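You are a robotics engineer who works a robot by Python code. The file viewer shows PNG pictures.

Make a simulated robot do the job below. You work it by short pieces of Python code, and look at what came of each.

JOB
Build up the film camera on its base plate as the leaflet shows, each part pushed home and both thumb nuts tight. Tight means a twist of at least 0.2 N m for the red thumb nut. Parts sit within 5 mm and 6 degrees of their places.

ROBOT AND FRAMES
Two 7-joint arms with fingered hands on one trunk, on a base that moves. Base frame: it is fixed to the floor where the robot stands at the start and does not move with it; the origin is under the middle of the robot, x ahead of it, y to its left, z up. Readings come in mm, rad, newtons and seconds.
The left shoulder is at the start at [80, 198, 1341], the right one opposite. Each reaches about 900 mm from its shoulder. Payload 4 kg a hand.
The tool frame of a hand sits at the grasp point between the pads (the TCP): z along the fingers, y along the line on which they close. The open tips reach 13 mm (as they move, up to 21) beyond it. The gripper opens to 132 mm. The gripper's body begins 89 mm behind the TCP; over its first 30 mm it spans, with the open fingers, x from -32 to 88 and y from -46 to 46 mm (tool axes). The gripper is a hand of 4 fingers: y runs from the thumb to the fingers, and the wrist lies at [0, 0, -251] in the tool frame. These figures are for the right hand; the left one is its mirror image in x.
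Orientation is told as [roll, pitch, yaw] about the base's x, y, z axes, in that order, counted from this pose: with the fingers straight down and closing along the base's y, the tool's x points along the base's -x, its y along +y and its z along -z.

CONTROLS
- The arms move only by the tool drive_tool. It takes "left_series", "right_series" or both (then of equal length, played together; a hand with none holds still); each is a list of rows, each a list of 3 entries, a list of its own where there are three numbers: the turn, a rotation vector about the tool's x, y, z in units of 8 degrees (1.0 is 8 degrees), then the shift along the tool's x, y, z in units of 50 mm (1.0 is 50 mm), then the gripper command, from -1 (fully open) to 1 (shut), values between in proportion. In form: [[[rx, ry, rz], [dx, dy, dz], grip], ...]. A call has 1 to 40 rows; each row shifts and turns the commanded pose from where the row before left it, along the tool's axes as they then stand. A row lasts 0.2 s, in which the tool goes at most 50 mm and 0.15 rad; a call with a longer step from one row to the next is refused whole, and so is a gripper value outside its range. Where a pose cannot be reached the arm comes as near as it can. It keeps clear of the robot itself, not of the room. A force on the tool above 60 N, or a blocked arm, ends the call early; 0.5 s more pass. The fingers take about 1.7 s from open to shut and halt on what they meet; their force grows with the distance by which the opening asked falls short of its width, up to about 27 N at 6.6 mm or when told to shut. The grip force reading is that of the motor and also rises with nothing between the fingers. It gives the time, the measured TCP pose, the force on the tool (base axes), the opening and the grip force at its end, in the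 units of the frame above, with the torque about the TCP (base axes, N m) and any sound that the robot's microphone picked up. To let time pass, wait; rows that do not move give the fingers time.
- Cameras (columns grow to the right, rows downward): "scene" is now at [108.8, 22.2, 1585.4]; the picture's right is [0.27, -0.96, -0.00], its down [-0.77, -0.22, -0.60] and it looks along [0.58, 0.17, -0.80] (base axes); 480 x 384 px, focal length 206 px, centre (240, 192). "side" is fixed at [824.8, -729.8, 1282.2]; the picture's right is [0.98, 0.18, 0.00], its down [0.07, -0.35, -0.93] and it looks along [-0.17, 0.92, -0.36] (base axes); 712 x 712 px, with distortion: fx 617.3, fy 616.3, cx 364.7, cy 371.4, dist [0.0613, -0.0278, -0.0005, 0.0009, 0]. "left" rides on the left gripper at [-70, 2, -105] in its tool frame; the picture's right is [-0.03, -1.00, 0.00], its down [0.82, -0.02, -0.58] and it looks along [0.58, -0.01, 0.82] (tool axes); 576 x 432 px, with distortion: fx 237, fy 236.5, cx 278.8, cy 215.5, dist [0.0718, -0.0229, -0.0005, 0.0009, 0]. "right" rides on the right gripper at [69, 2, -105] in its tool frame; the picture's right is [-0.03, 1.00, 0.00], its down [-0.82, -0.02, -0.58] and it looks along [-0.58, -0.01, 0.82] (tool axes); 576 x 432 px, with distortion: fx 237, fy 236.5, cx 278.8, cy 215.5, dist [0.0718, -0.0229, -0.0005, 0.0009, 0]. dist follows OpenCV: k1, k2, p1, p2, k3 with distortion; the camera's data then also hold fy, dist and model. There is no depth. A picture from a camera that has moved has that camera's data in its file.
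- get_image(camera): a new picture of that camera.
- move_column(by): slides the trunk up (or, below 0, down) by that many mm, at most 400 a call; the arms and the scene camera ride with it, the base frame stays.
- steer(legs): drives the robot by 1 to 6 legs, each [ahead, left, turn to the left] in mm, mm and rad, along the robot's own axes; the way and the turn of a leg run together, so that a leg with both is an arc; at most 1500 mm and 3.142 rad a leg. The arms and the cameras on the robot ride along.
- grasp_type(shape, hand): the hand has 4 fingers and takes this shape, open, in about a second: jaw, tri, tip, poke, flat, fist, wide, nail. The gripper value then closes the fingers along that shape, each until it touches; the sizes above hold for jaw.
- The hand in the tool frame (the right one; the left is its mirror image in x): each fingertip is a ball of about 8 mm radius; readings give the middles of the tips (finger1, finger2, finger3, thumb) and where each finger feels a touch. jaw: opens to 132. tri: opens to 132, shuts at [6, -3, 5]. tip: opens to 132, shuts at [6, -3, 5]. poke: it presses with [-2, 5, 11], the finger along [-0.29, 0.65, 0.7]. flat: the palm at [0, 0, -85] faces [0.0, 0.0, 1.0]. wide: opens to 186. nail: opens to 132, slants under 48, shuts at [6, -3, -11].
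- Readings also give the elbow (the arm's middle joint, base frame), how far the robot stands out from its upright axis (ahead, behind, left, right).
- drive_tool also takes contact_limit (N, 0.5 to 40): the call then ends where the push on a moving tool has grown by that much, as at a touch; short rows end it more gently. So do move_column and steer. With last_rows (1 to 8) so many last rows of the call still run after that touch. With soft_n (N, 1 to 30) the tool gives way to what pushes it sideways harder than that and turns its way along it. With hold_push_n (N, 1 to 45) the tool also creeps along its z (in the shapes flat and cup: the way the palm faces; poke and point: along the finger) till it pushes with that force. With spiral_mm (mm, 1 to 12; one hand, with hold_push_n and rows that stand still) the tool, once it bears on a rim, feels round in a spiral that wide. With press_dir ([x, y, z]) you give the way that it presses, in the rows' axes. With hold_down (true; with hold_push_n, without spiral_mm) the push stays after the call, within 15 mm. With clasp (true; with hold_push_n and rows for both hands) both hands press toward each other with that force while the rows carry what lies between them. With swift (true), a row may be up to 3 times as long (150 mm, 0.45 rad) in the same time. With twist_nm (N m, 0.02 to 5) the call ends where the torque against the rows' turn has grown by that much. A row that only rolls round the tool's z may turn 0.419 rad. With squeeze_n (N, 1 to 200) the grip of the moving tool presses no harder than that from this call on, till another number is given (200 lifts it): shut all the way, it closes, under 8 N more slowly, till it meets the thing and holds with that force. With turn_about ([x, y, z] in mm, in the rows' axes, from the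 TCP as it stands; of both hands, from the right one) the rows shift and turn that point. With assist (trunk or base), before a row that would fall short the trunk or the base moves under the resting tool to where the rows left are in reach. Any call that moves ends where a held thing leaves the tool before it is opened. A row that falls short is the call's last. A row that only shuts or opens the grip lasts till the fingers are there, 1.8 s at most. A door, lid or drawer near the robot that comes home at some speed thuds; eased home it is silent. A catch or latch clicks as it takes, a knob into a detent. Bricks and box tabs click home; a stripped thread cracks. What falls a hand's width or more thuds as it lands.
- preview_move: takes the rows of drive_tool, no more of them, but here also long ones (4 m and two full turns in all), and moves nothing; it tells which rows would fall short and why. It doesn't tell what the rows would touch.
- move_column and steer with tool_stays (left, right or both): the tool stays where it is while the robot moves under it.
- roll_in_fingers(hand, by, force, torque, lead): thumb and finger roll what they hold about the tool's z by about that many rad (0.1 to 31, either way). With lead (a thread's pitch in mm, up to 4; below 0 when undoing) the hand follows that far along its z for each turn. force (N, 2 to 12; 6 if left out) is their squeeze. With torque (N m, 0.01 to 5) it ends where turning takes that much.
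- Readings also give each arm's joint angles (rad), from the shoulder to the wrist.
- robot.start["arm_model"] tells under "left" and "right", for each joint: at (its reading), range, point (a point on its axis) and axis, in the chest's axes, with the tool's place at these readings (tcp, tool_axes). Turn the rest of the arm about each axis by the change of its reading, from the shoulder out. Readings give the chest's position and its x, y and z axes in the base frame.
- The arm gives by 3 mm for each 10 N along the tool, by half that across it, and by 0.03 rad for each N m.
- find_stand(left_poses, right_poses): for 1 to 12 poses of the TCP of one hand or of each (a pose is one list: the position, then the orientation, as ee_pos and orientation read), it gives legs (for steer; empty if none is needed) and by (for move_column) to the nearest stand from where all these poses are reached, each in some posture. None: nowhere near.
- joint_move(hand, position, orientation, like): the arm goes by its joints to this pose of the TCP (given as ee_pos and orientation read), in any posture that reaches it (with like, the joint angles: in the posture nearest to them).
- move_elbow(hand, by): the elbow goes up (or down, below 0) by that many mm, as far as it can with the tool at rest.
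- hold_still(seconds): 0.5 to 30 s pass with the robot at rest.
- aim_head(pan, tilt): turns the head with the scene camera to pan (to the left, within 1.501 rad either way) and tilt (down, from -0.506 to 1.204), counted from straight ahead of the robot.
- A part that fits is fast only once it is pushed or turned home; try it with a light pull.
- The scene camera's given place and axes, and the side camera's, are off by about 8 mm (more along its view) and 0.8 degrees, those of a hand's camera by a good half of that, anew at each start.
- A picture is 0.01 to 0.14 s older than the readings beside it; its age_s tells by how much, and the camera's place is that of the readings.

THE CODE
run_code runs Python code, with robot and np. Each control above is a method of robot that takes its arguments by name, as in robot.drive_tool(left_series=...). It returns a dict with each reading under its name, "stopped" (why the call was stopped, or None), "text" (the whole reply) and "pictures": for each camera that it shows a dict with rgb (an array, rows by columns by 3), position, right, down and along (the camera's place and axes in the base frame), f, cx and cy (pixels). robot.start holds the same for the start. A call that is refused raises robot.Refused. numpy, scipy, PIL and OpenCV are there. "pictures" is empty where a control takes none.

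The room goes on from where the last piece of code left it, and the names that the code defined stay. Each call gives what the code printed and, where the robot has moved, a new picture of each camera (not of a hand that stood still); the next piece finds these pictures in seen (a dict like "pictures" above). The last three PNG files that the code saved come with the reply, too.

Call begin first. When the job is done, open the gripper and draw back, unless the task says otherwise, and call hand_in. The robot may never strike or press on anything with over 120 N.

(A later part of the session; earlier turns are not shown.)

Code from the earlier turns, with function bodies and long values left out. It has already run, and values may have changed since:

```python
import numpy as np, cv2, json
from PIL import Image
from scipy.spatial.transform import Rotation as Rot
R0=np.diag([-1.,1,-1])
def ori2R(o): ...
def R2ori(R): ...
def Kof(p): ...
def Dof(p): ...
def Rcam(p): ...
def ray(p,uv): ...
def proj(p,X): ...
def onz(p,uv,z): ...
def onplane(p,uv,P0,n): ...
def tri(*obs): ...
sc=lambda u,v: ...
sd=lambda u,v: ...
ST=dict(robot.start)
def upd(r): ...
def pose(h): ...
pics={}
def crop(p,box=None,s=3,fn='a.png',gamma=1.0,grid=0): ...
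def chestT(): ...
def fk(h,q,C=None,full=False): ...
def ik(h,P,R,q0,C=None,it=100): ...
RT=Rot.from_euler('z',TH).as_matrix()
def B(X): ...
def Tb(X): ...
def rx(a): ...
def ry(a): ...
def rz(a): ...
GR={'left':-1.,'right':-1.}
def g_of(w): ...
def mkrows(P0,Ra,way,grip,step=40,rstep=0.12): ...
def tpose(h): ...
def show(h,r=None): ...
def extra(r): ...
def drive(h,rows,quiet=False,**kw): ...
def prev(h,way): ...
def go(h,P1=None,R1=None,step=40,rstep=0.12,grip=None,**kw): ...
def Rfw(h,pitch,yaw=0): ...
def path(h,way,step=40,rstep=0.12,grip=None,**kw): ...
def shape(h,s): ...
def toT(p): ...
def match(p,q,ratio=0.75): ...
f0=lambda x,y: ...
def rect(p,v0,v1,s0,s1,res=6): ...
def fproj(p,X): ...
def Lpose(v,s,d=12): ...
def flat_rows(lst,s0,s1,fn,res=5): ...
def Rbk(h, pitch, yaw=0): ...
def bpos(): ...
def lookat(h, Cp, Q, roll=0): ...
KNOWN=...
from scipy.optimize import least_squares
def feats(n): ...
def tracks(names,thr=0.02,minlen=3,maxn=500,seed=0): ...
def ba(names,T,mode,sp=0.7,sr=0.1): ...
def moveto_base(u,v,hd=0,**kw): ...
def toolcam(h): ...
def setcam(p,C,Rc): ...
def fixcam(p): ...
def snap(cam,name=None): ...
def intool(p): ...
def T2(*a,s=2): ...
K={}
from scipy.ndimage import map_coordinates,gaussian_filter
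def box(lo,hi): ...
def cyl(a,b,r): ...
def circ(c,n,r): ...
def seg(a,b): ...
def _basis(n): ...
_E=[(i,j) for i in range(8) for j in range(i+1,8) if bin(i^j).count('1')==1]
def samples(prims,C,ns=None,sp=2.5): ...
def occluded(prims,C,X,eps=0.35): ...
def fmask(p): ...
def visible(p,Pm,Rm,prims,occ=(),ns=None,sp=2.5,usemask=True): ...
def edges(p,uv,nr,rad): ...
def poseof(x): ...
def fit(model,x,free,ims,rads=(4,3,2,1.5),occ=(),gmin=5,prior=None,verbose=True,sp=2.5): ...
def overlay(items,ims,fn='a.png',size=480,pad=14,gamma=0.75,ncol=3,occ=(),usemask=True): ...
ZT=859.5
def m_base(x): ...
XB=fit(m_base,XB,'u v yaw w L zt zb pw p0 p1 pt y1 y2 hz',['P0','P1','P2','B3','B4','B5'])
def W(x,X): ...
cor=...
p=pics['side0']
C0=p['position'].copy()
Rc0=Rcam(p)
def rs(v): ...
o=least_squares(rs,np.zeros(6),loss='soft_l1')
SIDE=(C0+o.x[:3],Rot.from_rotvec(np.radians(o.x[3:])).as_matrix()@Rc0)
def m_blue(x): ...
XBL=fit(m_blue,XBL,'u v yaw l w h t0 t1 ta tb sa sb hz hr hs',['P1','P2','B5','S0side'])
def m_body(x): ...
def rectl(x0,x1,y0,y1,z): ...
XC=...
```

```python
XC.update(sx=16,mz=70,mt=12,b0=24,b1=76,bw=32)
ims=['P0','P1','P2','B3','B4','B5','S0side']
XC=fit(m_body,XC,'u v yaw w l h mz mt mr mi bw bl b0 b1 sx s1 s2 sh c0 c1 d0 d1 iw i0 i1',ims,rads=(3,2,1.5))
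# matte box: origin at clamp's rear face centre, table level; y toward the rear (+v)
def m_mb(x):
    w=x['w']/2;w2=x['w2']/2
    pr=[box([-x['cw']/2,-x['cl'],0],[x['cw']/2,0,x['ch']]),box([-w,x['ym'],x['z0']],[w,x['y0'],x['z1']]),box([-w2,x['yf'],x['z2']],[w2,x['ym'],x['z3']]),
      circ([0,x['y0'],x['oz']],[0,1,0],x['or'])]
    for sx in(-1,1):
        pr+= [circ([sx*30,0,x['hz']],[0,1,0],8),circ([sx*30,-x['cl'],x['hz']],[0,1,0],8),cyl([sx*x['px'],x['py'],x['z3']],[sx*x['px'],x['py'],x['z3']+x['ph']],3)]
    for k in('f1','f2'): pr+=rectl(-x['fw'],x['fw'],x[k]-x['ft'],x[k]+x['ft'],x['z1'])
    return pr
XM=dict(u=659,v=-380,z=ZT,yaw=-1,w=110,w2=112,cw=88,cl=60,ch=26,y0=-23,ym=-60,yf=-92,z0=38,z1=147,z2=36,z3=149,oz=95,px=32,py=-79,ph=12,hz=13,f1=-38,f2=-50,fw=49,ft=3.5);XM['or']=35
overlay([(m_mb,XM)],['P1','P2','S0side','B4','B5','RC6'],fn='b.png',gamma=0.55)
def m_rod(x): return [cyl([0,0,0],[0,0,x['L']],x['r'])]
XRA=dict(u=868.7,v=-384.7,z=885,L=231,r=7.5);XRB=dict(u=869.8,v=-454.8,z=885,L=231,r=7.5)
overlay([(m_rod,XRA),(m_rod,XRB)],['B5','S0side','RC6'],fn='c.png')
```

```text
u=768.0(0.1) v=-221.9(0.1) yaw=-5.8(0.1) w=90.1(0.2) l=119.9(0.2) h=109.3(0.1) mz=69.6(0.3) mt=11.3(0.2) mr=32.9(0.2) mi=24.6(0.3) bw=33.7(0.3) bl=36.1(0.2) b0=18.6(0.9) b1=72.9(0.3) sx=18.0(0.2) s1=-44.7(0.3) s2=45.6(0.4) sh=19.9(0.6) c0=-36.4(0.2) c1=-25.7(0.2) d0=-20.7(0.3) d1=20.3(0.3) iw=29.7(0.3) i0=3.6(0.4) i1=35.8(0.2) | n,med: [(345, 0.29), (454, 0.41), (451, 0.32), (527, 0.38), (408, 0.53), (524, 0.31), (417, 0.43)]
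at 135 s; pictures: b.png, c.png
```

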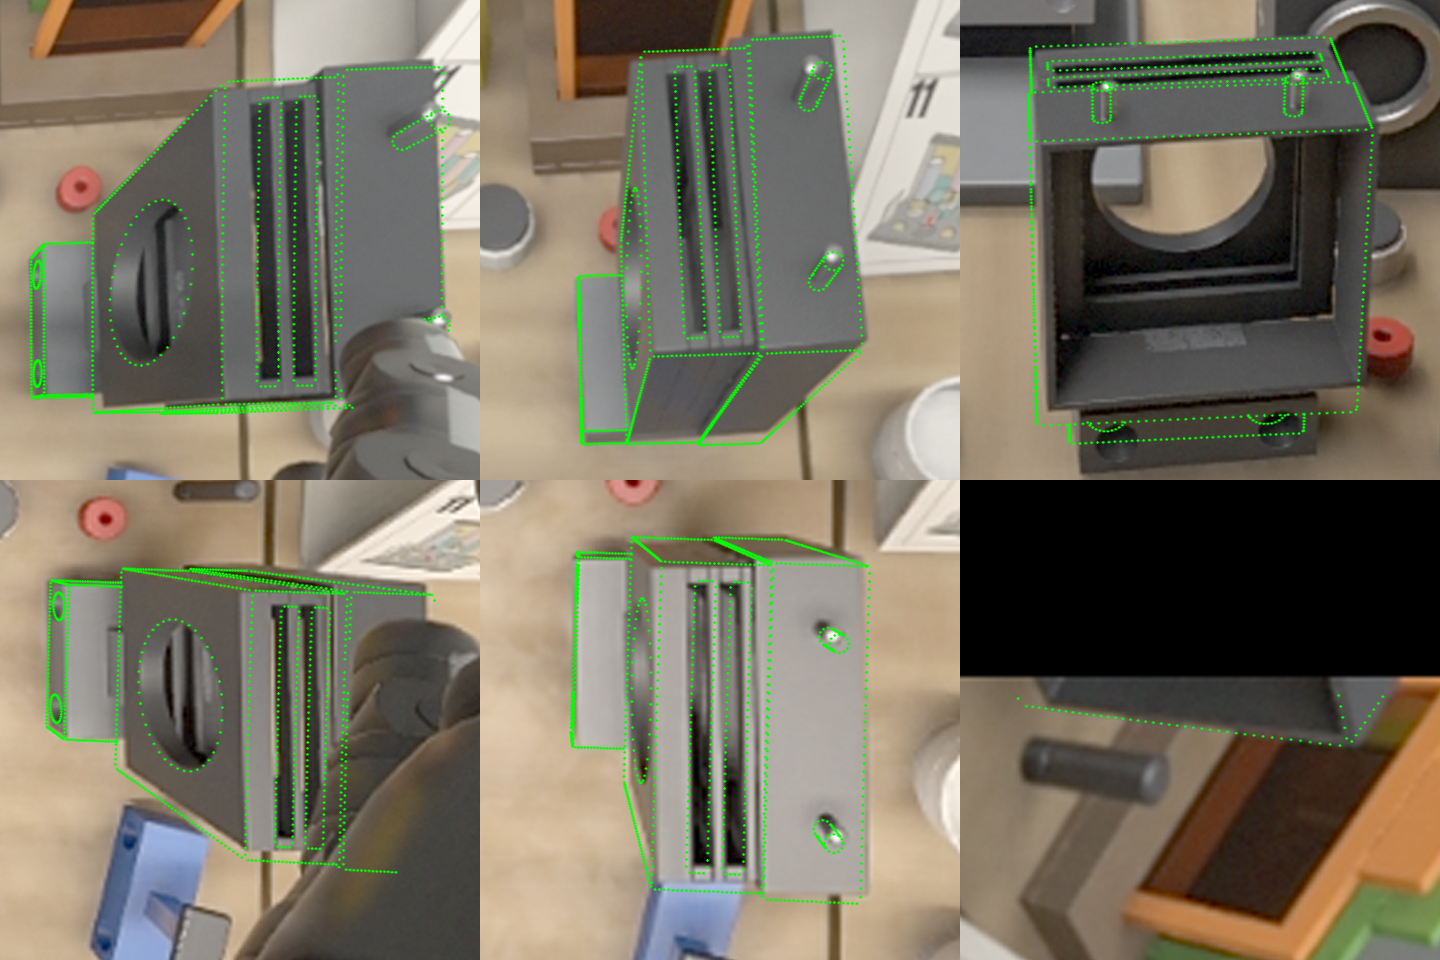

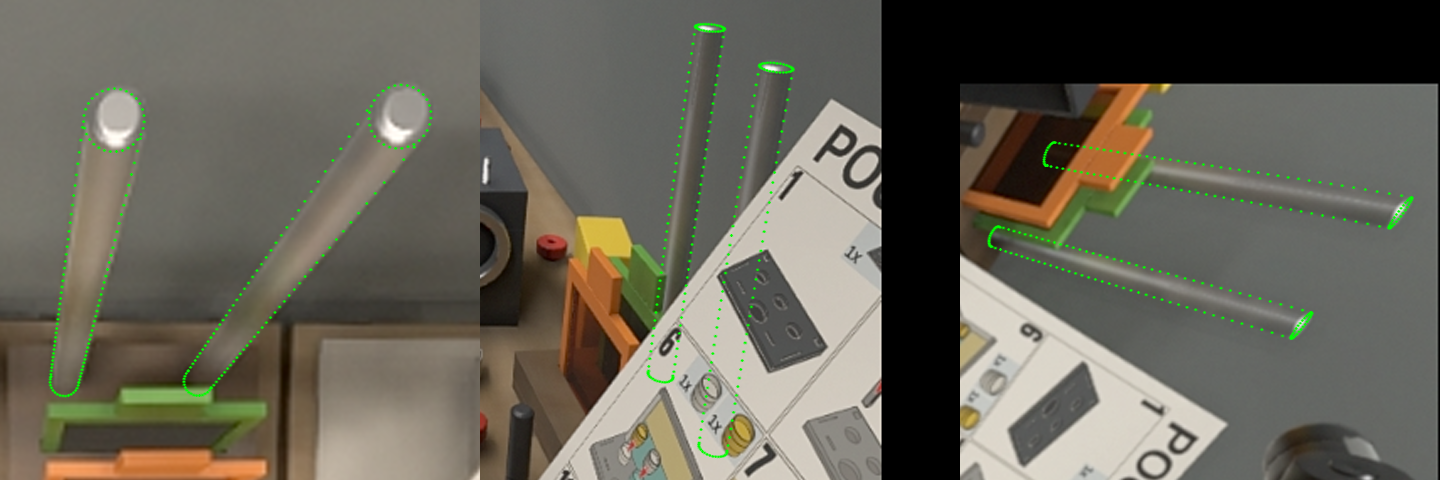

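```python
XM.update(cl=78,z0=42,z2=41,y0=-22,ym=-58,f1=-36.5,f2=-48.5,ph=11,px=32,py=-78,u=660,w=108)
XM=fit(m_mb,XM,'u v yaw w w2 cw cl ch y0 ym yf z0 z1 z2 z3 oz or px py ph hz f1 f2 fw ft',['P1','P2','S0side','B4','B5'],rads=(3,2,1.5))
overlay([(m_mb,XM)],['P1','P2','S0side'],fn='b.png',gamma=0.55)
hp=lambda n,x,y,z=ZT:onz(pics[n],((x+.5)/2-.5,(y+.5)/2-.5),z)
print('back edge',hp('B5',400,257),hp('B5',700,262),hp('B2',600,305),hp('B0',520,307),'wall line',hp('B5',400,251),hp('B2',600,299))
print('front edge',hp('B5',500,722),hp('B2',600,772),'right edge',hp('B5',697,600),'left',hp('B0',468,600))
print('antenna',T2(('B5',664,415),('B3',999,443)),hp('B5',651,416))
print('holder',T2(('B5',548,386),('B3',857,410)),T2(('B5',548,273),('B3',857,305)))
print('orange tab',T2(('B5',609,333),('B3',948,370)),'green tab',T2(('B5',612,298),('B3',948,337)))
p=snap('side');im=p['rgb'].copy()
for h in('left','right'):
    T,pts,axs=fk(h,ST[h+'_joint angles'],full=True)
    ch=[Tb(pts[i]) for i in(1,2,3,4,5,6)]+[Tb(T[:3,3])]
    for a,b in zip(ch,ch[1:]):
        if min((a-p['position'])@p['along'],(b-p['position'])@p['along'])>50: cv2.line(im,tuple(map(int,fproj(p,a))),tuple(map(int,fproj(p,b))),(255,0,0),1)
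    for a in ch:
        d=(a-p['position'])@p['along']
        if d>50: cv2.circle(im,tuple(map(int,fproj(p,a))),int(50*617/d),(255,255,0),1)
crop(im,(0,0,400,480),s=2,fn='a.png')
```

```text
u=658.0(0.1) v=-380.3(0.1) yaw=1.8(0.1) w=106.0(0.2) w2=111.4(0.1) cw=87.3(0.3) cl=73.6(0.3) ch=25.6(0.3) y0=-21.6(0.2) ym=-56.0(0.2) yf=-91.3(0.2) z0=47.1(0.6) z1=146.2(0.1) z2=40.7(0.3) z3=149.0(0.1) oz=98.0(0.7) or=33.7(0.4) px=32.0(0.2) py=-77.7(0.3) ph=12.2(0.2) hz=12.6(0.4) f1=-37.1(0.2) f2=-48.0(0.2) fw=47.4(0.2) ft=3.4(0.1) | n,med: [(800, 0.26), (838, 0.33), (648, 0.26), (693, 0.55), (846, 0.36)]
back edge [ 906.42 -210.4   859.5 ] [ 907.1  -502.54  859.5 ] [909.43 106.29 859.5 ] [906.91 444.57 859.5 ] wall line [ 912.13 -210.41  859.5 ] [915.23 106.38 859.5 ]
front edge [ 452.99 -314.4   859.5 ] [452.41 102.31 859.5 ] right edge [ 574.6  -506.53  859.5 ] left [615.1  493.07 859.5 ]
antenna (array([ 756.14, -458.11,  917.88]), [0.4, 0.4]) [ 755.98 -458.66  859.5 ]
holder (array([ 782.75, -356.61,  890.18]), [1.1, 1.1]) (array([ 883.61, -354.73,  887.86]), [2.1, 2.1])
orange tab (array([ 820.87, -407.71,  926.48]), [3.4, 3.4]) green tab (array([ 850.24, -409.85,  922.88]), [4.3, 4.3])
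at 135 s; pictures: b.png, a.png
```

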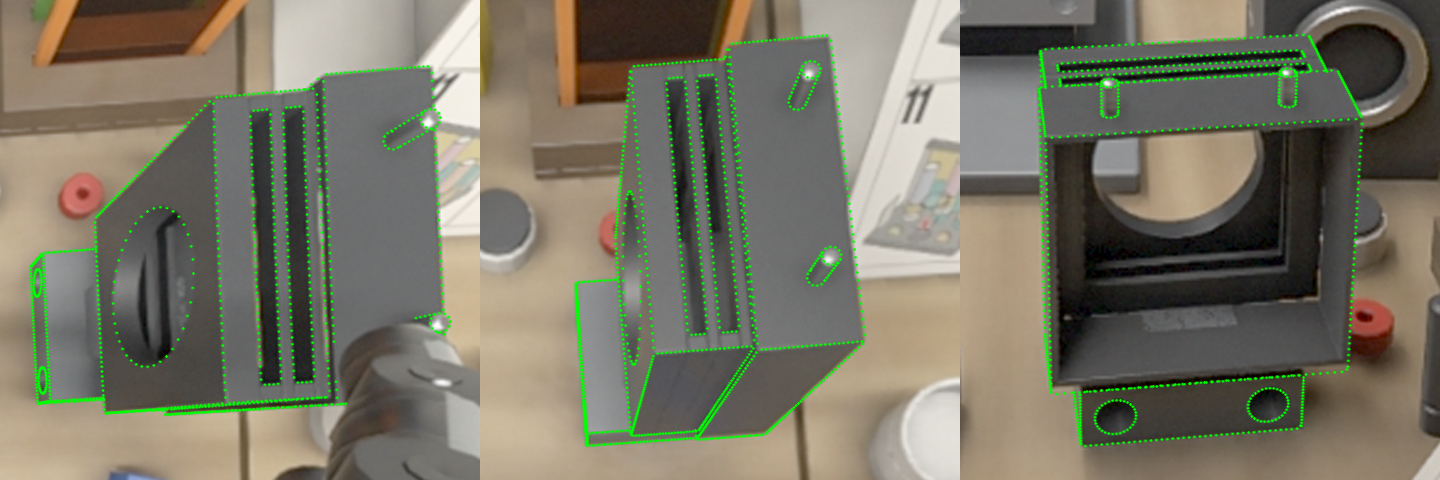

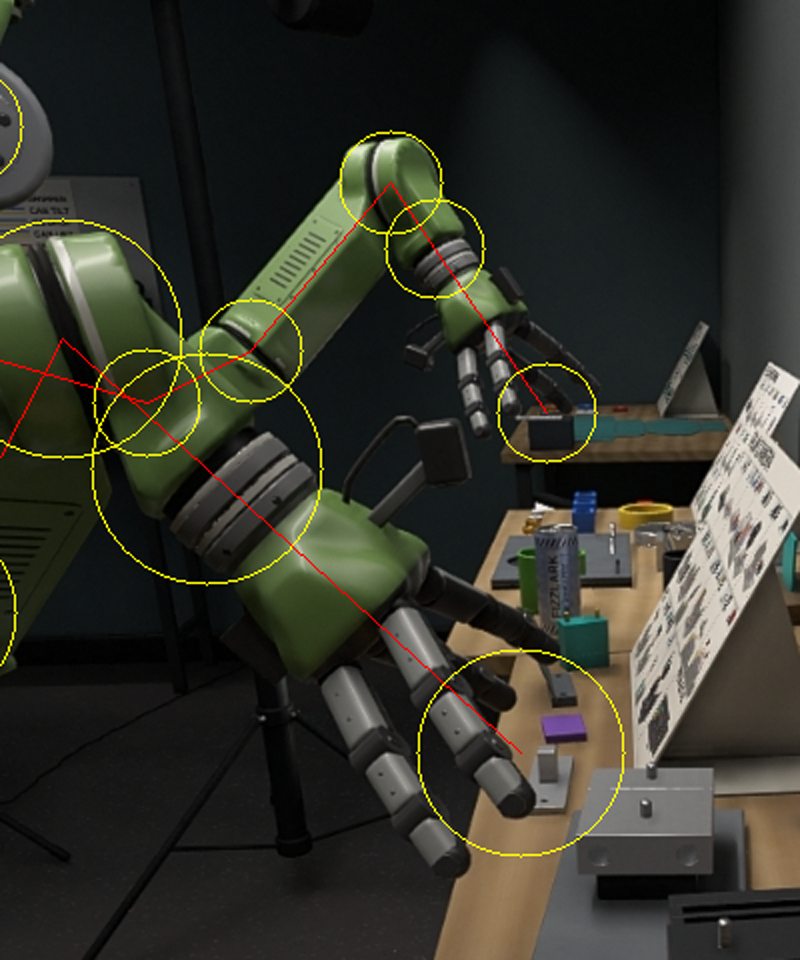

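```python
ENV={}
def envbox(name,lo,hi,x=None):
    Pm,Rm=(np.zeros(3),np.eye(3)) if x is None else poseof(x)
    ENV.setdefault(name,[]).append((Pm,Rm,np.minimum(lo,hi).astype(float),np.maximum(lo,hi).astype(float)))
def envmodel(name,model,x):
    ENV[name]=[]
    for q in model(x):
        if q[0]=='box': envbox(name,q[1],q[2],x)
        elif q[0] in('cyl','sil'):
            ax=np.abs(q[2]-q[1]);ax/=np.linalg.norm(ax);e=q[3]*np.sqrt(np.maximum(1-ax**2,0))
            envbox(name,np.minimum(q[1],q[2])-e,np.maximum(q[1],q[2])+e,x)
envbox('table',[452,-506,820],[908,493,ZT]);envbox('wall',[912,-2000,0],[1000,2000,2500])
envbox('tableR',[340,-1500,820],[908,-509,ZT]);envbox('cupsR',[490,-760,ZT],[650,-530,895]);envbox('tableL',[340,496,820],[908,1500,ZT]);envbox('canL',[470,560,ZT],[600,760,990]);envbox('cupL',[660,560,ZT],[740,660,950])
envbox('leaflet',[0,52,0],[5,480,305],dict(u=592,v=0,z=ZT,pitch=30));envbox('leafletfoot',[592,50,ZT],[785,480,ZT+4]);envbox('leafletrib',[650,125,ZT],[770,410,ZT+60]);envbox('leafletrib',[690,125,ZT],[745,410,ZT+150])
envbox('leafletR',[0,-930,0],[5,-526,305],dict(u=703,v=0,z=ZT,pitch=30.5))
envmodel('base',m_base,XB);envmodel('blue',m_blue,XBL);envmodel('body',m_body,XC);envmodel('mb',m_mb,XM)
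envmodel('rodA',m_rod,XRA);envmodel('rodB',m_rod,XRB);envbox('holder',[783,-485,ZT],[885,-355,890]);envbox('filters',[800,-470,890],[845,-370,990])
envbox('ant1',[750,-464,ZT],[762,-452,919]);envbox('battery',[835,-340,ZT],[885,-275,950])
def hand_spheres(h,opening,sh='jaw'):
    m=1 if h=='right' else -1;S=[]
    for z,r in((-251,46),(-225,42),(-200,37),(-175,34)): S.append((0,0,z,r))
    for z in(-140,-112):
        for x in(-12,12):
            for y in(-23,23): S.append((x,y,z,24))
    S+=[(m*76,0,-112,17),(m*80,0,-126,15),(m*55,0,-120,9),(m*58,0,-150,10),(-m*40,0,-128,16)]
    y=opening/2+8
    for sx in(-1,1):
        for sy in(-1,1):
            b=np.array([sx*18,sy*31,-90]);k=np.array([sx*18,sy*(0.68*y+24),-42]);k2=np.array([sx*18,sy*(y+3),-15]);t=np.array([sx*18,sy*y,5])
            for a_,b_,r0,r1 in((b,k,12,12),(k,k2,12,10),(k2,t,10,8.5)):
                for s in(0.33,0.66,1): S.append((*(a_+(b_-a_)*s),r0+(r1-r0)*s))
    return np.array(S,float)
def sdist(X,r,skip=()):
    out={}
    for n,L in ENV.items():
        if n in skip: continue
        for Pm,Rm,lo,hi in L:
            Y=(X-Pm)@Rm;d=np.maximum(lo-Y,Y-hi);dd=np.linalg.norm(np.maximum(d,0),axis=1)+np.minimum(d.max(1),0)-r
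            i=dd.argmin()
            if n not in out or dd[i]<out[n][0]: out[n]=(dd[i],i)
    return out
def arm_spheres(h,q,C=None):
    T,pts,axs=fk(h,q,C,True);pts=Tb(pts);S=[]
    for a,b,r in((1,2,55),(2,3,55),(3,4,46),(4,5,43)):
        for s in np.linspace(0,1,7): S.append((*(pts[a]+(pts[b]-pts[a])*s),r))
    return np.array(S)
def chest_at(u=None,v=None,z=None,hd=None):
    C=chestT().copy();b,h0=bpos()
    if hd is not None: C[:3,:3]=rz(hd-h0)@C[:3,:3]
    p=Tb(C[:3,3]);p=np.array([p[0] if u is None else u,p[1] if v is None else v,p[2] if z is None else z]);C[:3,3]=B(p);return C
def check(h,way,opening=None,skip=(),thr=20,C=None,q0=None,held=None,start=None,verbose=True):
    q=np.array(ST[h+'_joint angles'] if q0 is None else q0,float);opening=ST[h+'_opening'] if opening is None else opening
    if start is None:
        if C is None and q0 is None: P,R=tpose(h)
        else: T=fk(h,q,C);P,R=Tb(T[:3,3]),RT.T@T[:3,:3]
    else: P,R=start
    HS=hand_spheres(h,opening);nh=len(HS)
    if held is not None: HS=np.vstack([HS,held])
    worst={};fail=[];qs=[]
    for wi,(P1,R1) in enumerate(way):
        P1=np.array(P1,float);rv=Rot.from_matrix(R.T@R1).as_rotvec();n=int(max(1,np.linalg.norm(P1-P)/12,np.linalg.norm(rv)/0.06))
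        for k in range(1,n+1):
            Pk=P+(P1-P)*k/n;Rk=R@Rot.from_rotvec(rv*k/n).as_matrix()
            q,ep,er=ik(h,B(Pk),RT@Rk,q,C,it=25)
            if (ep>2 or er>0.01) and wi not in fail: fail.append(wi)
            A=arm_spheres(h,q,C);X=np.vstack([HS[:,:3]@Rk.T+Pk,A[:,:3]]);r=np.r_[HS[:,3],A[:,3]]
            for nme,(d,i) in sdist(X,r,skip).items():
                if d<thr and(nme not in worst or d<worst[nme][0]): worst[nme]=(round(float(d)),wi,'wrist' if i<4 else 'palm' if i<12 else 'cam' if i<17 else 'finger' if i<nh else 'held' if i<len(HS) else 'arm')
        P,R=P1,R1;qs.append(q.copy())
    if verbose: print('check',h,'IKfail',fail,'near',worst,'q_end',q)
    return fail,worst,qs
def grip(h,w,n=1,**kw):
    g=1. if w is None else g_of(w)
    r=drive(h,[[[0,0,0],[0,0,0],g]]*n,**kw);return r
def touch(h): return {k:v for k,v in ST.items() if k.startswith(h) and 'touch' in k}
go('right',[560,-250,1080],Rbk('right',35))
tl=[]
for s in('jaw','tri','tip','nail'):
    shape('right',s)
    for w in(40,12):
        grip('right',w,quiet=True);p=snap('right');tl.append(p['rgb'][60:380,120:440]);print(s,w,ST['right_opening'],ST['right_fingertips'])
Image.fromarray(np.vstack([np.hstack(tl[0::2]),np.hstack(tl[1::2])])).save('a.png')
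shape('right','jaw');
```

```text
right T-pos [ 562.39 -251.81 1080.7 ] ori [  0.11  34.72 179.92] F [ 0.7   0.63 -0.8 ] M [ 0.01 -0.01 -0.02] open 185.2 gf 0.1 q [ 0.21 -0.14  0.75  1.75  2.48  2.2  -2.49] 
  >> left_mean force: [-0.08, -0.04, 0.03]
  >> right_mean force: [-0.14, -0.04, 0.03]
jaw 40 38.5 [[18.1, 26.9, 4.4], [-17.7, 27.4, 4.6], [-19.1, -26.0, 5.1], [17.8, -27.9, 4.7]]
  >> left_mean force: [0.26, -0.3, 0.04]
  >> right_mean force: [0.19, 0.49, -0.05]
jaw 12 11.9 [[17.9, 6.2, 1.7], [-17.2, 8.4, 2.2], [-17.5, -8.3, 2.3], [18.7, -9.2, 3.1]]
  >> left_mean force: [-0.04, -0.25, 0.12]
  >> right_mean force: [-0.03, 0.0, -0.18]
tri 40 38.7 [[18.1, 26.6, 5.4], [-17.4, 28.4, 5.2], [-17.8, -28.9, 5.5], [17.5, -27.9, 5.2]]
  >> left_mean force: [0.12, -0.06, -0.12]
  >> right_mean force: [0.09, 0.01, 0.08]
tri 12 12.6 [[17.8, 11.0, 4.3], [-18.3, 11.1, 4.5], [-17.7, -10.9, 3.7], [18.7, -12.1, 4.4]]
  >> left_mean force: [0.0, 0.01, 0.02]
  >> right_mean force: [0.06, 0.04, -0.03]
tip 40 39.3 [[18.8, 26.4, 5.5], [-17.9, 26.3, 5.6], [-18.0, -27.3, 5.4], [18.5, -28.1, 5.2]]
  >> left_mean force: [-0.1, -0.21, 0.26]
  >> right_mean force: [-0.11, -0.07, 0.01]
tip 12 11.6 [[18.0, 11.2, 4.8], [-18.2, 9.9, 5.3], [-18.2, -11.0, 5.3], [17.8, -12.7, 4.9]]
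  >> left_mean force: [0.17, 0.08, 0.03]
  >> right_mean force: [-0.18, 0.03, -0.07]
nail 40 33.1 [[18.0, 18.4, -13.6], [-18.7, 18.6, -13.5], [-17.2, -18.3, -14.3], [18.0, -22.9, -13.1]]
  >> left_mean force: [-0.11, -0.19, 0.03]
  >> right_mean force: [-0.05, 0.13, 0.0]
nail 12 10.1 [[17.7, 12.3, -12.4], [-17.6, 11.7, -11.6], [-18.0, -11.3, -11.9], [17.9, -13.8, -10.9]]
at 155 s; pictures: scene, right, side, a.png
```

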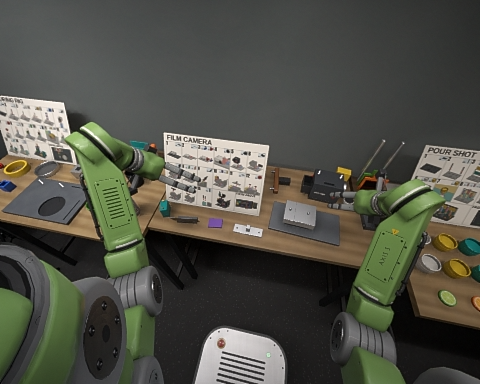

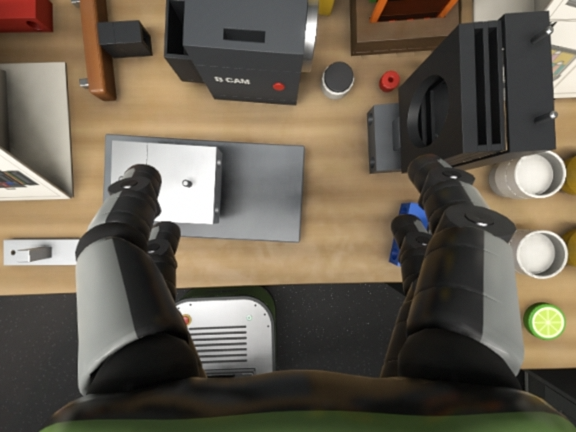

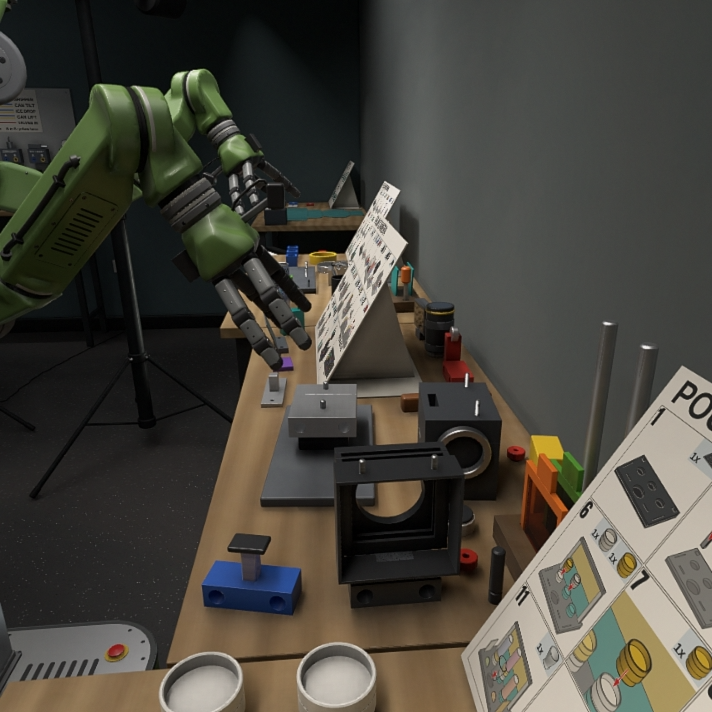

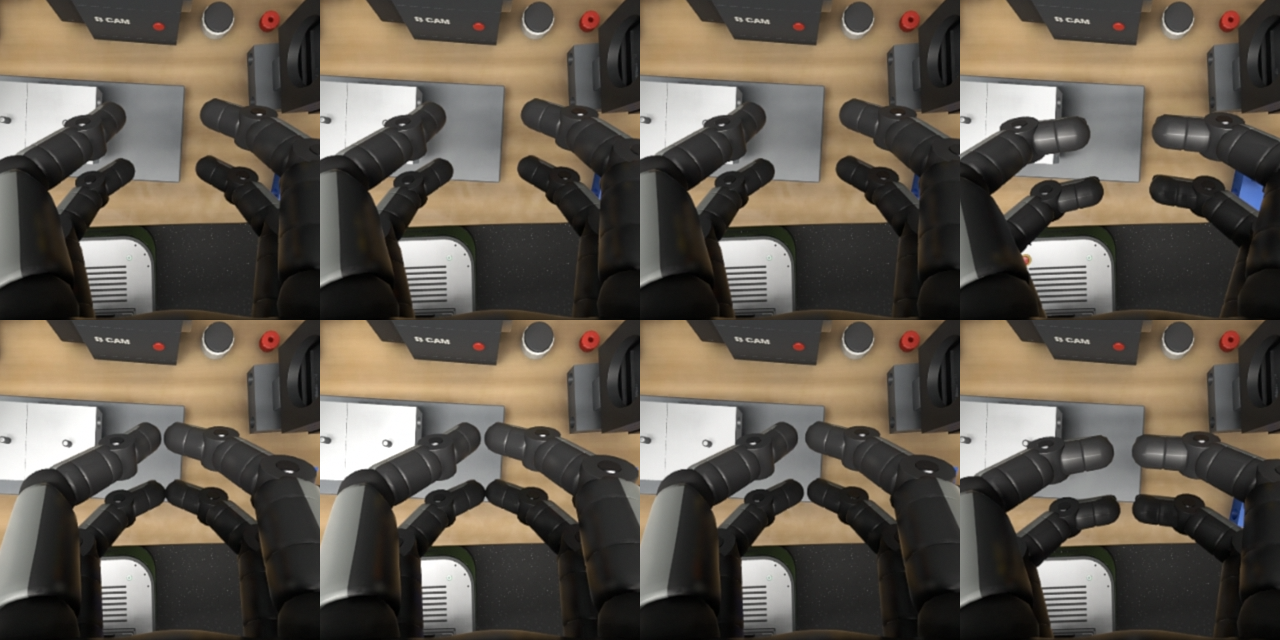

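```python
KNOWN|={'left_mean force','right_mean force'}
def Rdn(yaw): return rz(yaw)@R0
moveto_base(70,-150)
way=[([560,-400,1090],ry(-15)@Rdn(135)),([560,-380,1070],Rdn(90))]
check('right',way)
path('right',way)
P0_,R_=tpose('right');acc=np.zeros(3)
for d in([10,0,0],[-10,0,0],[0,10,0],[0,-10,0],[0,0,10],[0,0,-10],[1,0,0],[1,0,0],[1,0,0],[-1,0,0],[-1,0,0],[-1,0,0],[40,20,0],[-40,-20,0]):
    acc+=d
    drive('right',[[[0,0,0],list(Rdn(90).T@np.array(d)/50),-1]],quiet=True)
    p=snap('right');P,R=p['tool']
    print(d,'read',tpose('right')[0]-P0_-acc,'fused',P-P0_-acc,np.degrees(Rot.from_matrix(R@Rdn(90).T).as_rotvec()),'chest',np.array(ST['chest position']))
```

```text
base (array([  67.09, -156.63,    0.  ]), np.float64(-0.40107045659157664))
check right IKfail [] near {} q_end [ 0.07 -0.25  1.56  0.75  1.86  2.85 -1.36]
right T-pos [ 561.14 -383.73 1066.  ] ori [ 0.17 -0.17 90.07] F [ 0.08 -0.44 -0.1 ] M [-0.03 -0.01  0.01] open 130.9 gf 0.0 q [ 0.07 -0.22  1.27  1.01  1.83  2.88 -1.39] 
[10, 0, 0] read [0.34 0.17 2.5 ] fused [0.56 0.14 1.89] [0.17 0.05 0.22] chest [ 111.4 -129.6 1423.4]
[-10, 0, 0] read [-0.56  0.58  2.7 ] fused [-0.02  1.09  2.57] [ 0.18 -0.11  0.3 ] chest [ 110.7 -128.8 1420.9]
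[0, 10, 0] read [-1.14  0.93  2.5 ] fused [-1.05  0.88  1.53] [0.12 0.   0.27] chest [ 110.9 -128.6 1420.9]
[0, -10, 0] read [-1.07 -0.84  2.  ] fused [-0.71 -0.07  1.64] [0.37 0.06 0.22] chest [ 111.6 -130.4 1416.5]
[0, 0, 10] read [-0.8   0.12  2.3 ] fused [-0.25  1.19  1.79] [0.21 0.   0.18] chest [ 110.8 -130.  1414.7]
[0, 0, -10] read [ 0.52 -0.36  2.  ] fused [0.45 0.52 1.49] [0.22 0.02 0.26] chest [ 110.4 -128.1 1410.9]
[1, 0, 0] read [-1.23  0.27  1.1 ] fused [-0.67  0.22  1.05] [0.21 0.05 0.2 ] chest [ 110.3 -128.2 1410.9]
[1, 0, 0] read [ 0.1  -0.29  1.4 ] fused [0.05 0.12 1.18] [0.18 0.02 0.18] chest [ 111.1 -129.6 1414.2]
[1, 0, 0] read [-0.77  0.51  1.7 ] fused [-0.51  0.46  1.41] [0.15 0.03 0.23] chest [ 111.4 -129.5 1414.2]
[-1, 0, 0] read [-0.38  0.58  1.9 ] fused [-0.14  0.4   1.39] [0.15 0.04 0.18] chest [ 110.6 -130.  1417.9]
[-1, 0, 0] read [-1.12 -0.07  2.2 ] fused [-0.44  0.38  1.42] [0.17 0.03 0.24] chest [ 111.  -129.8 1417.8]
[-1, 0, 0] read [0.07 0.6  2.5 ] fused [-0.12  0.49  1.69] [0.21 0.02 0.22] chest [ 110.8 -129.9 1417.8]
[40, 20, 0] read [3.19 1.26 1.7 ] fused [3.08 1.59 1.6 ] [0.21 0.08 0.2 ] chest [ 111.4 -129.1 1416.8]
[-40, -20, 0] read [-0.22 -0.77  1.6 ] fused [ 0.09 -0.11  1.21] [0.18 0.02 0.2 ] chest [ 110.5 -130.5 1413.8]
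at 170 s; pictures: scene, right, left, side
```

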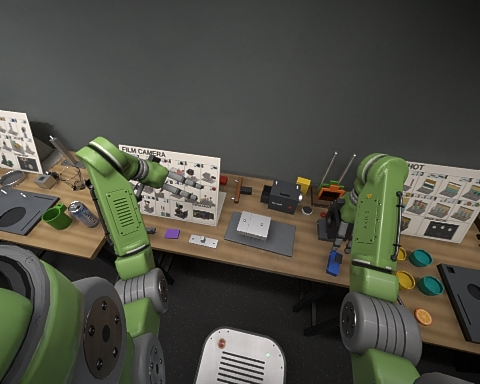

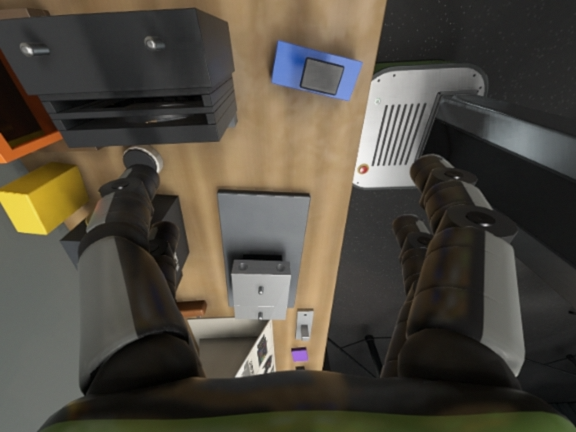

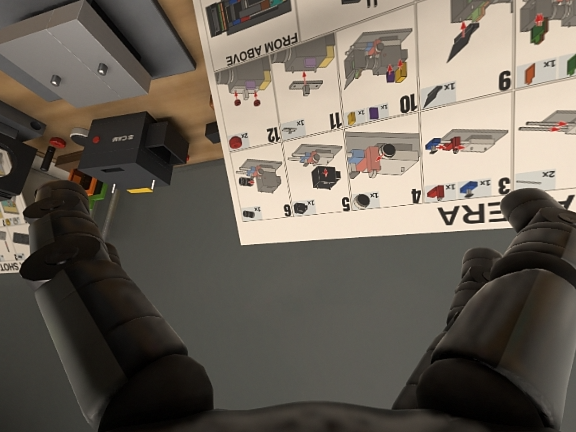

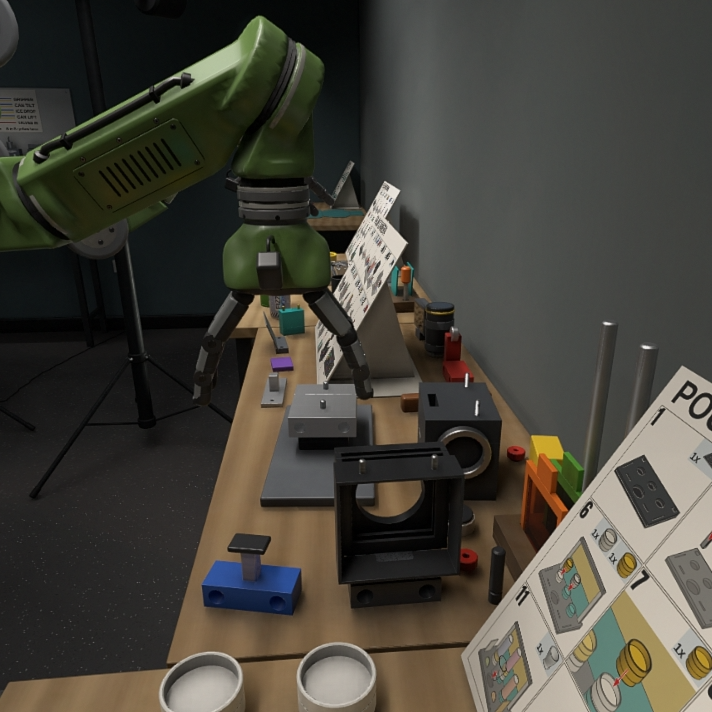

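```python
def fused(h): return snap(h)['tool']
def rel(h,d=(0,0,0),rv=(0,0,0),step=40,rstep=0.12,grip=None,about=None,**kw):
    # relative move, table axes; rv in degrees about the table axes
    P,R=tpose(h);Q=Rot.from_rotvec(np.radians(rv)).as_matrix();P1=P+np.array(d,float)
    if about is not None: P1=np.array(about)+Q@(P-about)+np.array(d,float)
    return drive(h,mkrows(P,R,[(P1,Q@R)],GR[h] if grip is None else grip,step,rstep),**kw)
def goto(h,P1,R1,tol=0.7,rtol=0.25,n=3,step=30,rstep=0.12,first=True,quiet=False,**kw):
    P1=np.array(P1,float)
    if first:
        r=go(h,P1,R1,step=step,rstep=rstep,quiet=True,**kw)
        if r['stopped']: show(h,r);return r
    else: r=None
    for i in range(n+1):
        if r is not None: drive(h,[[[0,0,0],[0,0,0],GR[h]]]*2,quiet=True)
        P,R=fused(h);e=P1-P;er=np.degrees(Rot.from_matrix(R1@R.T).as_rotvec())
        if (np.linalg.norm(e)<tol and np.linalg.norm(er)<rtol) or i==n or np.linalg.norm(e)>12: break
        r=rel(h,e*0.9,er*0.9,quiet=True,**kw)
        if r['stopped']: show(h,r);return r
    if not quiet: print(h,'at',P,'err',e,er,'F',Tb(ST[h+'_force']),'q',np.array(ST[h+'_joint angles']),'chestz',ST['chest position'][2])
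    return r
moveto_base(5,-200)
r=upd(robot.move_column(by=float(1428-ST['chest position'][2])))
Pg=W(XM,[0,-56,149-24]);Rg=Rdn(90+XM['yaw'])
way=[(Pg+[0,0,70],Rg),(Pg,Rg)]
print(Pg);check('right',way)
goto('right',*way[0]);p=snap('right','M0');overlay([(m_mb,XM)],['M0',snap('side')],gamma=0.6)
```

```text
base (array([   7.04, -194.71,    0.  ]), np.float64(0.5156620156177382))
[ 659.71 -436.29  984.5 ]
check right IKfail [] near {'mb': (9, 1, 'finger')} q_end [ 0.08  0.64  0.46  0.54  2.47  2.02 -0.78]
right at [ 660.43 -437.95 1055.04] err [-0.72  1.66 -0.54] [-0.05  0.23  0.25] F [-0.52 -1.1   0.2 ] q [ 0.08  0.59  0.7   0.49  2.35  2.23 -0.9 ] chestz 1428.1
at 179 s; pictures: scene, right, left, side, a.png
```

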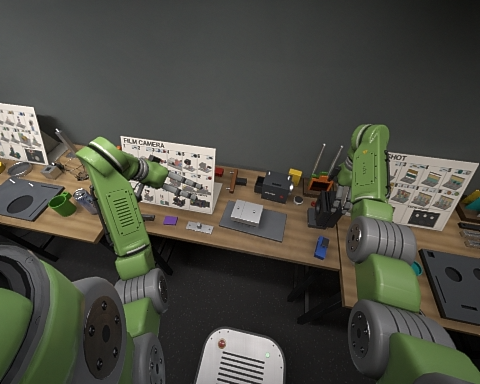

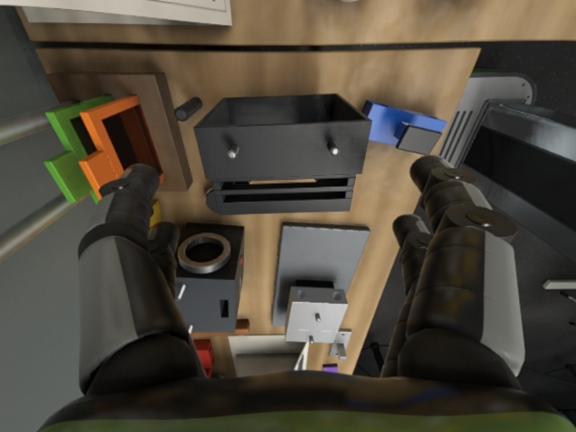

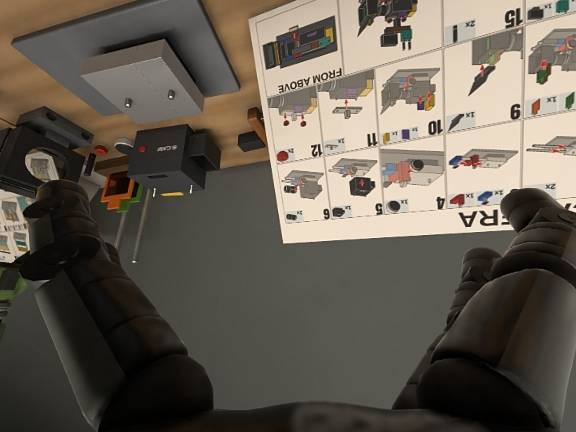

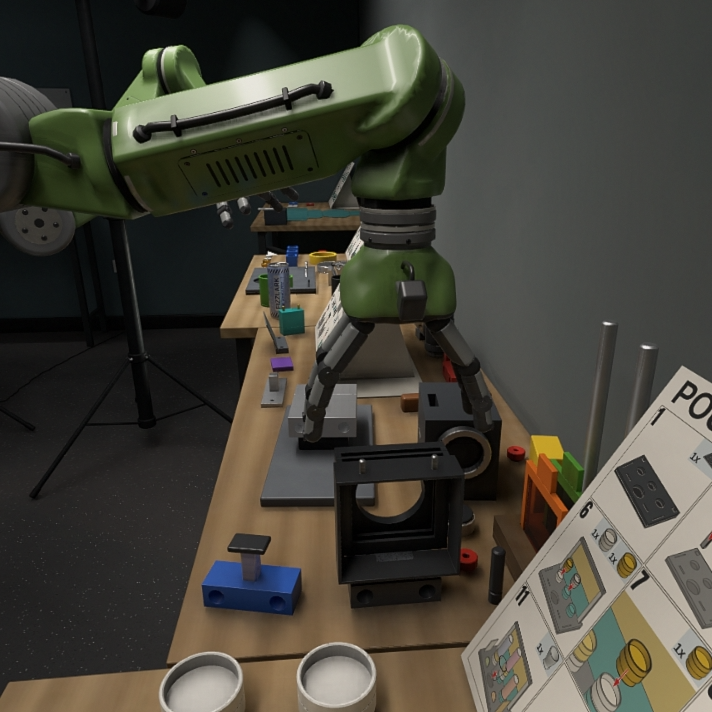

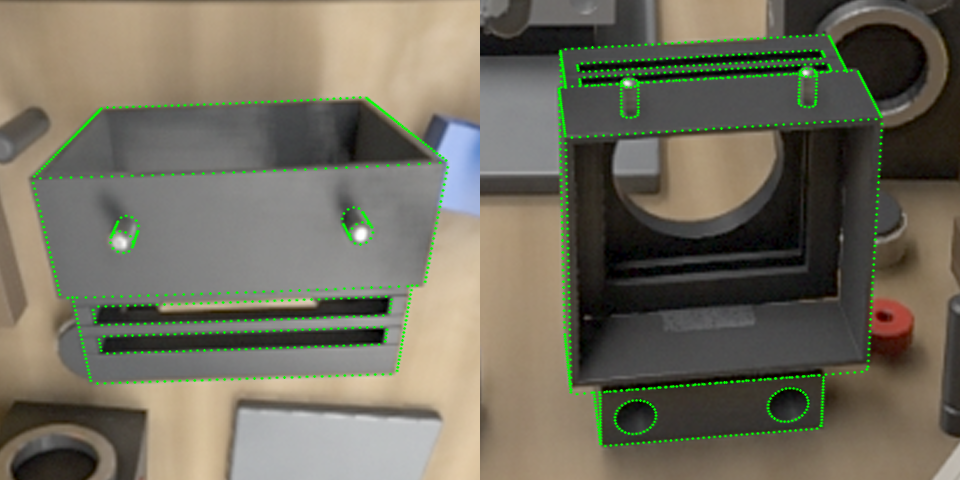

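```python
Pg=W(XM,[0,-56,149-14])
r=go('right',Pg,Rg,step=10,contact_limit=5)
if not r['stopped']:
    r=grip('right',None,n=3);print(r['text'][r['text'].find('right_opening'):][:600])
    rel('right',[0,0,12],step=6)
    r=upd(robot.hold_still(seconds=1));print(r['right_mean force'] if 'right_mean force' in r else r['text'])
    p=snap('right','M1');s_=snap('side');x=dict(XM,z=ZT+12)
    x=fit(m_mb,x,'u v z yaw pitch roll',[p,s_]);overlay([(m_mb,x)],[p,s_],gamma=0.6)
```

```text
right T-pos [ 659.06 -435.59  993.5 ] ori [-0.   -0.06 92.07] F [-0.32 -0.01 -0.1 ] M [0.   0.   0.01] open 130.9 gf 0.0 q [ 0.07  0.61  0.54  0.53  2.45  2.05 -0.8 ] 
  >> right_touch: [[17.9, 56.9, 5.0], [-18.1, 54.1, 5.2], [-17.7, -52.8, 5.6], [18.1, -55.5, 5.0]]
right T-pos [ 659.42 -435.8   993.4 ] ori [ 0.   -0.06 91.96] F [ 0.07  0.6  -0.2 ] M [ 0.04 -0.02 -0.03] open 103.6 gf 27.0 q [ 0.08  0.61  0.54  0.53  2.45  2.05 -0.8 ] 
right_opening: 103.6
right_grasp_force: 27.0
right_shape: jaw
right_fingertips: [[18.3, 60.0, 5.3], [-17.8, 56.0, 5.1], [-18.3, -57.4, 6.1], [17.5, -61.4, 5.1]]
right_touch: [[17.9, 56.9, 5.0], [-18.1, 54.1, 5.2], [-17.7, -52.8, 5.6], [18.1, -55.5, 5.0]]
right_joint angles: [0.077, 0.607, 0.536, 0.525, 2.454, 2.049, -0.796]
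right_elbow: [449.2, -304.3, 1253.0]
right joints allow a turn about the tool's z of: [3.84, -2.269]
trunk travel left (down, up): [-837.0, 3.0]
robot x, y, heading: [60.1, -185.4, 0.287]
stands out: [729.0, 275.0, 433.0, 336.0]
chest position: [62.8, -188.6, 1428.1]
chest 
  >> right_touch: [[18.3, 55.9, 5.3], [-17.9, 52.3, 4.7], [-17.7, -52.4, 6.3], [18.6, -56.1, 4.8]]
right T-pos [ 659.78 -436.   1003.9 ] ori [ 0.   -0.06 91.96] F [-0.29 -0.65 -2.3 ] M [-0.05 -0.02  0.01] open 103.0 gf 27.2 q [ 0.07  0.61  0.56  0.52  2.44  2.08 -0.81] 
[-0.25, -0.08, -2.77]
u=659.4(0.2) v=-381.9(0.1) z=870.4(0.1) yaw=1.4(0.1) pitch=-0.4(0.1) roll=-0.4(0.1) | n,med: [(365, 0.28), (619, 0.29)]
at 186 s; pictures: scene, right, side, a.png
```

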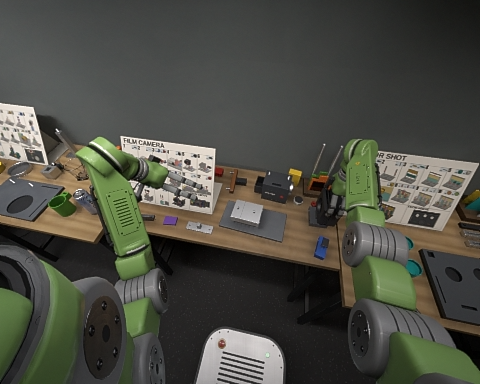

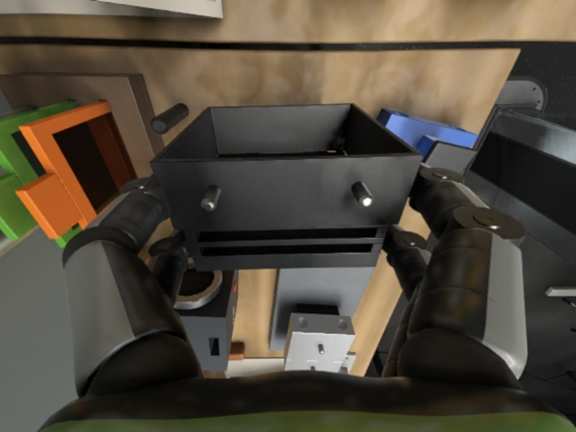

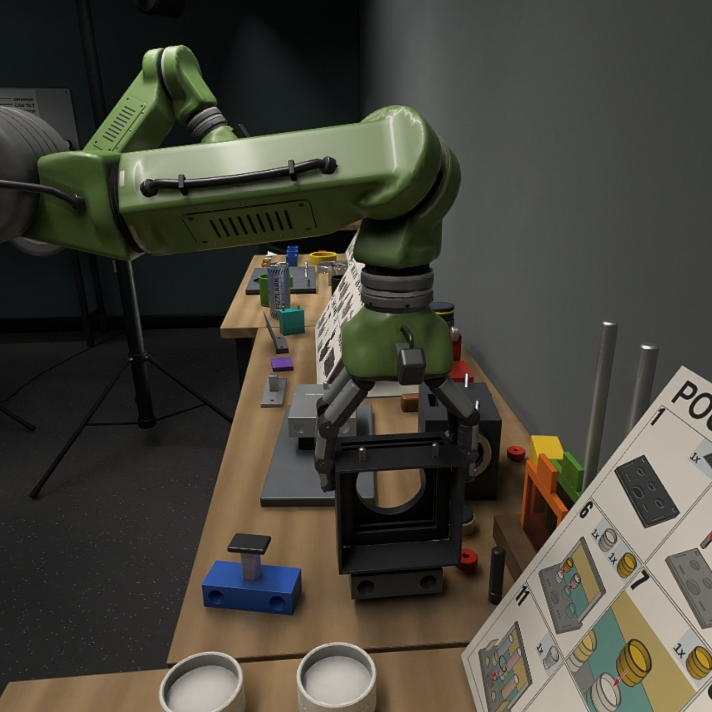

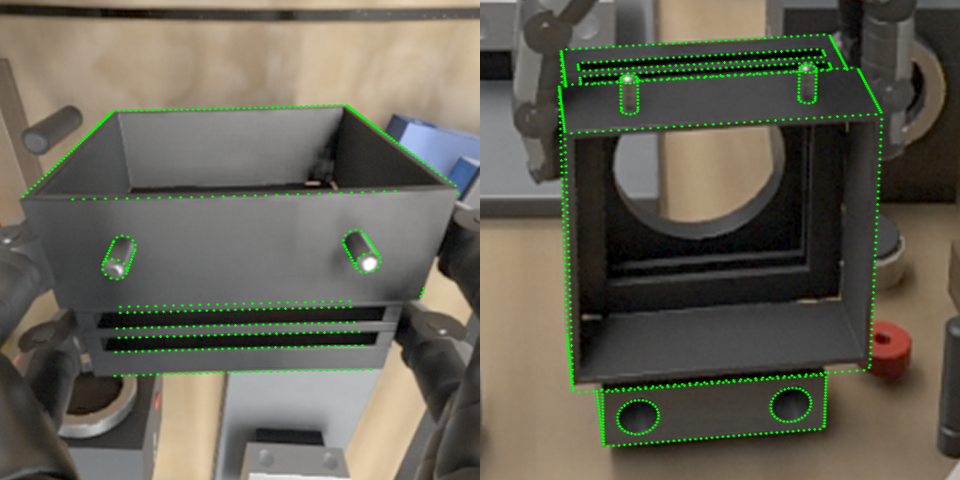

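```python
KNOWN|={'left_touch','right_touch'}
def upd(r):
    for k in [k for k in ST if k.endswith('_touch')]: del ST[k]
    for k,v in r.items():
        if k not in('pictures','text'): ST[k]=v
    return r
rel('right',[17,-22,0],step=10)
r=rel('right',[0,0,-18],step=2,contact_limit=4)
grip('right',132,n=2)
rel('right',[0,0,65],step=20)
p=snap('right','M2');s_=snap('side');XM.update(u=676.5,v=-404,yaw=1.4)
XM=fit(m_mb,XM,'u v yaw',[p,s_]);overlay([(m_mb,XM)],[p,s_],gamma=0.6);envmodel('mb',m_mb,XM)
```

```text
right T-pos [ 677.17 -458.13 1005.  ] ori [-0.   -0.06 92.07] F [-0.16  0.15 -2.2 ] M [-0.03  0.05 -0.01] open 103.0 gf 27.2 q [ 0.11  0.75  0.43  0.45  2.48  2.   -0.81] 
  >> stopped in row 9 (right hand): the force on the tool changed by as much as was asked; the commanded pose now lies on the row's line, as far along as the tool got
right T-pos [ 676.67 -458.09  993.2 ] ori [ 0.11 -0.06 92.02] F [-0.76  1.36 -1.2 ] M [ 0.04  0.1  -0.02] open 103.0 gf 26.8 q [ 0.11  0.77  0.39  0.45  2.5   1.96 -0.78] STOP: stopped in row 9 (right hand): the force on the tool changed by as much as was asked; the commanded pose now lies on the row's line, as far along as the tool got
right T-pos [ 677.1  -457.28  993.3 ] ori [-0.06  0.   92.19] F [ 0.15  0.89 -0.2 ] M [-0.01 -0.01  0.  ] open 131.7 gf 0.1 q [ 0.11  0.77  0.39  0.45  2.5   1.96 -0.78] 
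right T-pos [ 677.38 -458.5  1057.6 ] ori [-0.17  0.   92.19] F [-0.04  0.22 -0.8 ] M [-0.01  0.01 -0.03] open 131.7 gf 0.1 q [ 0.11  0.74  0.57  0.44  2.39  2.16 -0.9 ] 
u=675.7(0.1) v=-402.3(0.1) yaw=1.6(0.1) | n,med: [(439, 0.29), (686, 0.25)]
at 192 s; pictures: scene, right, side, a.png
```

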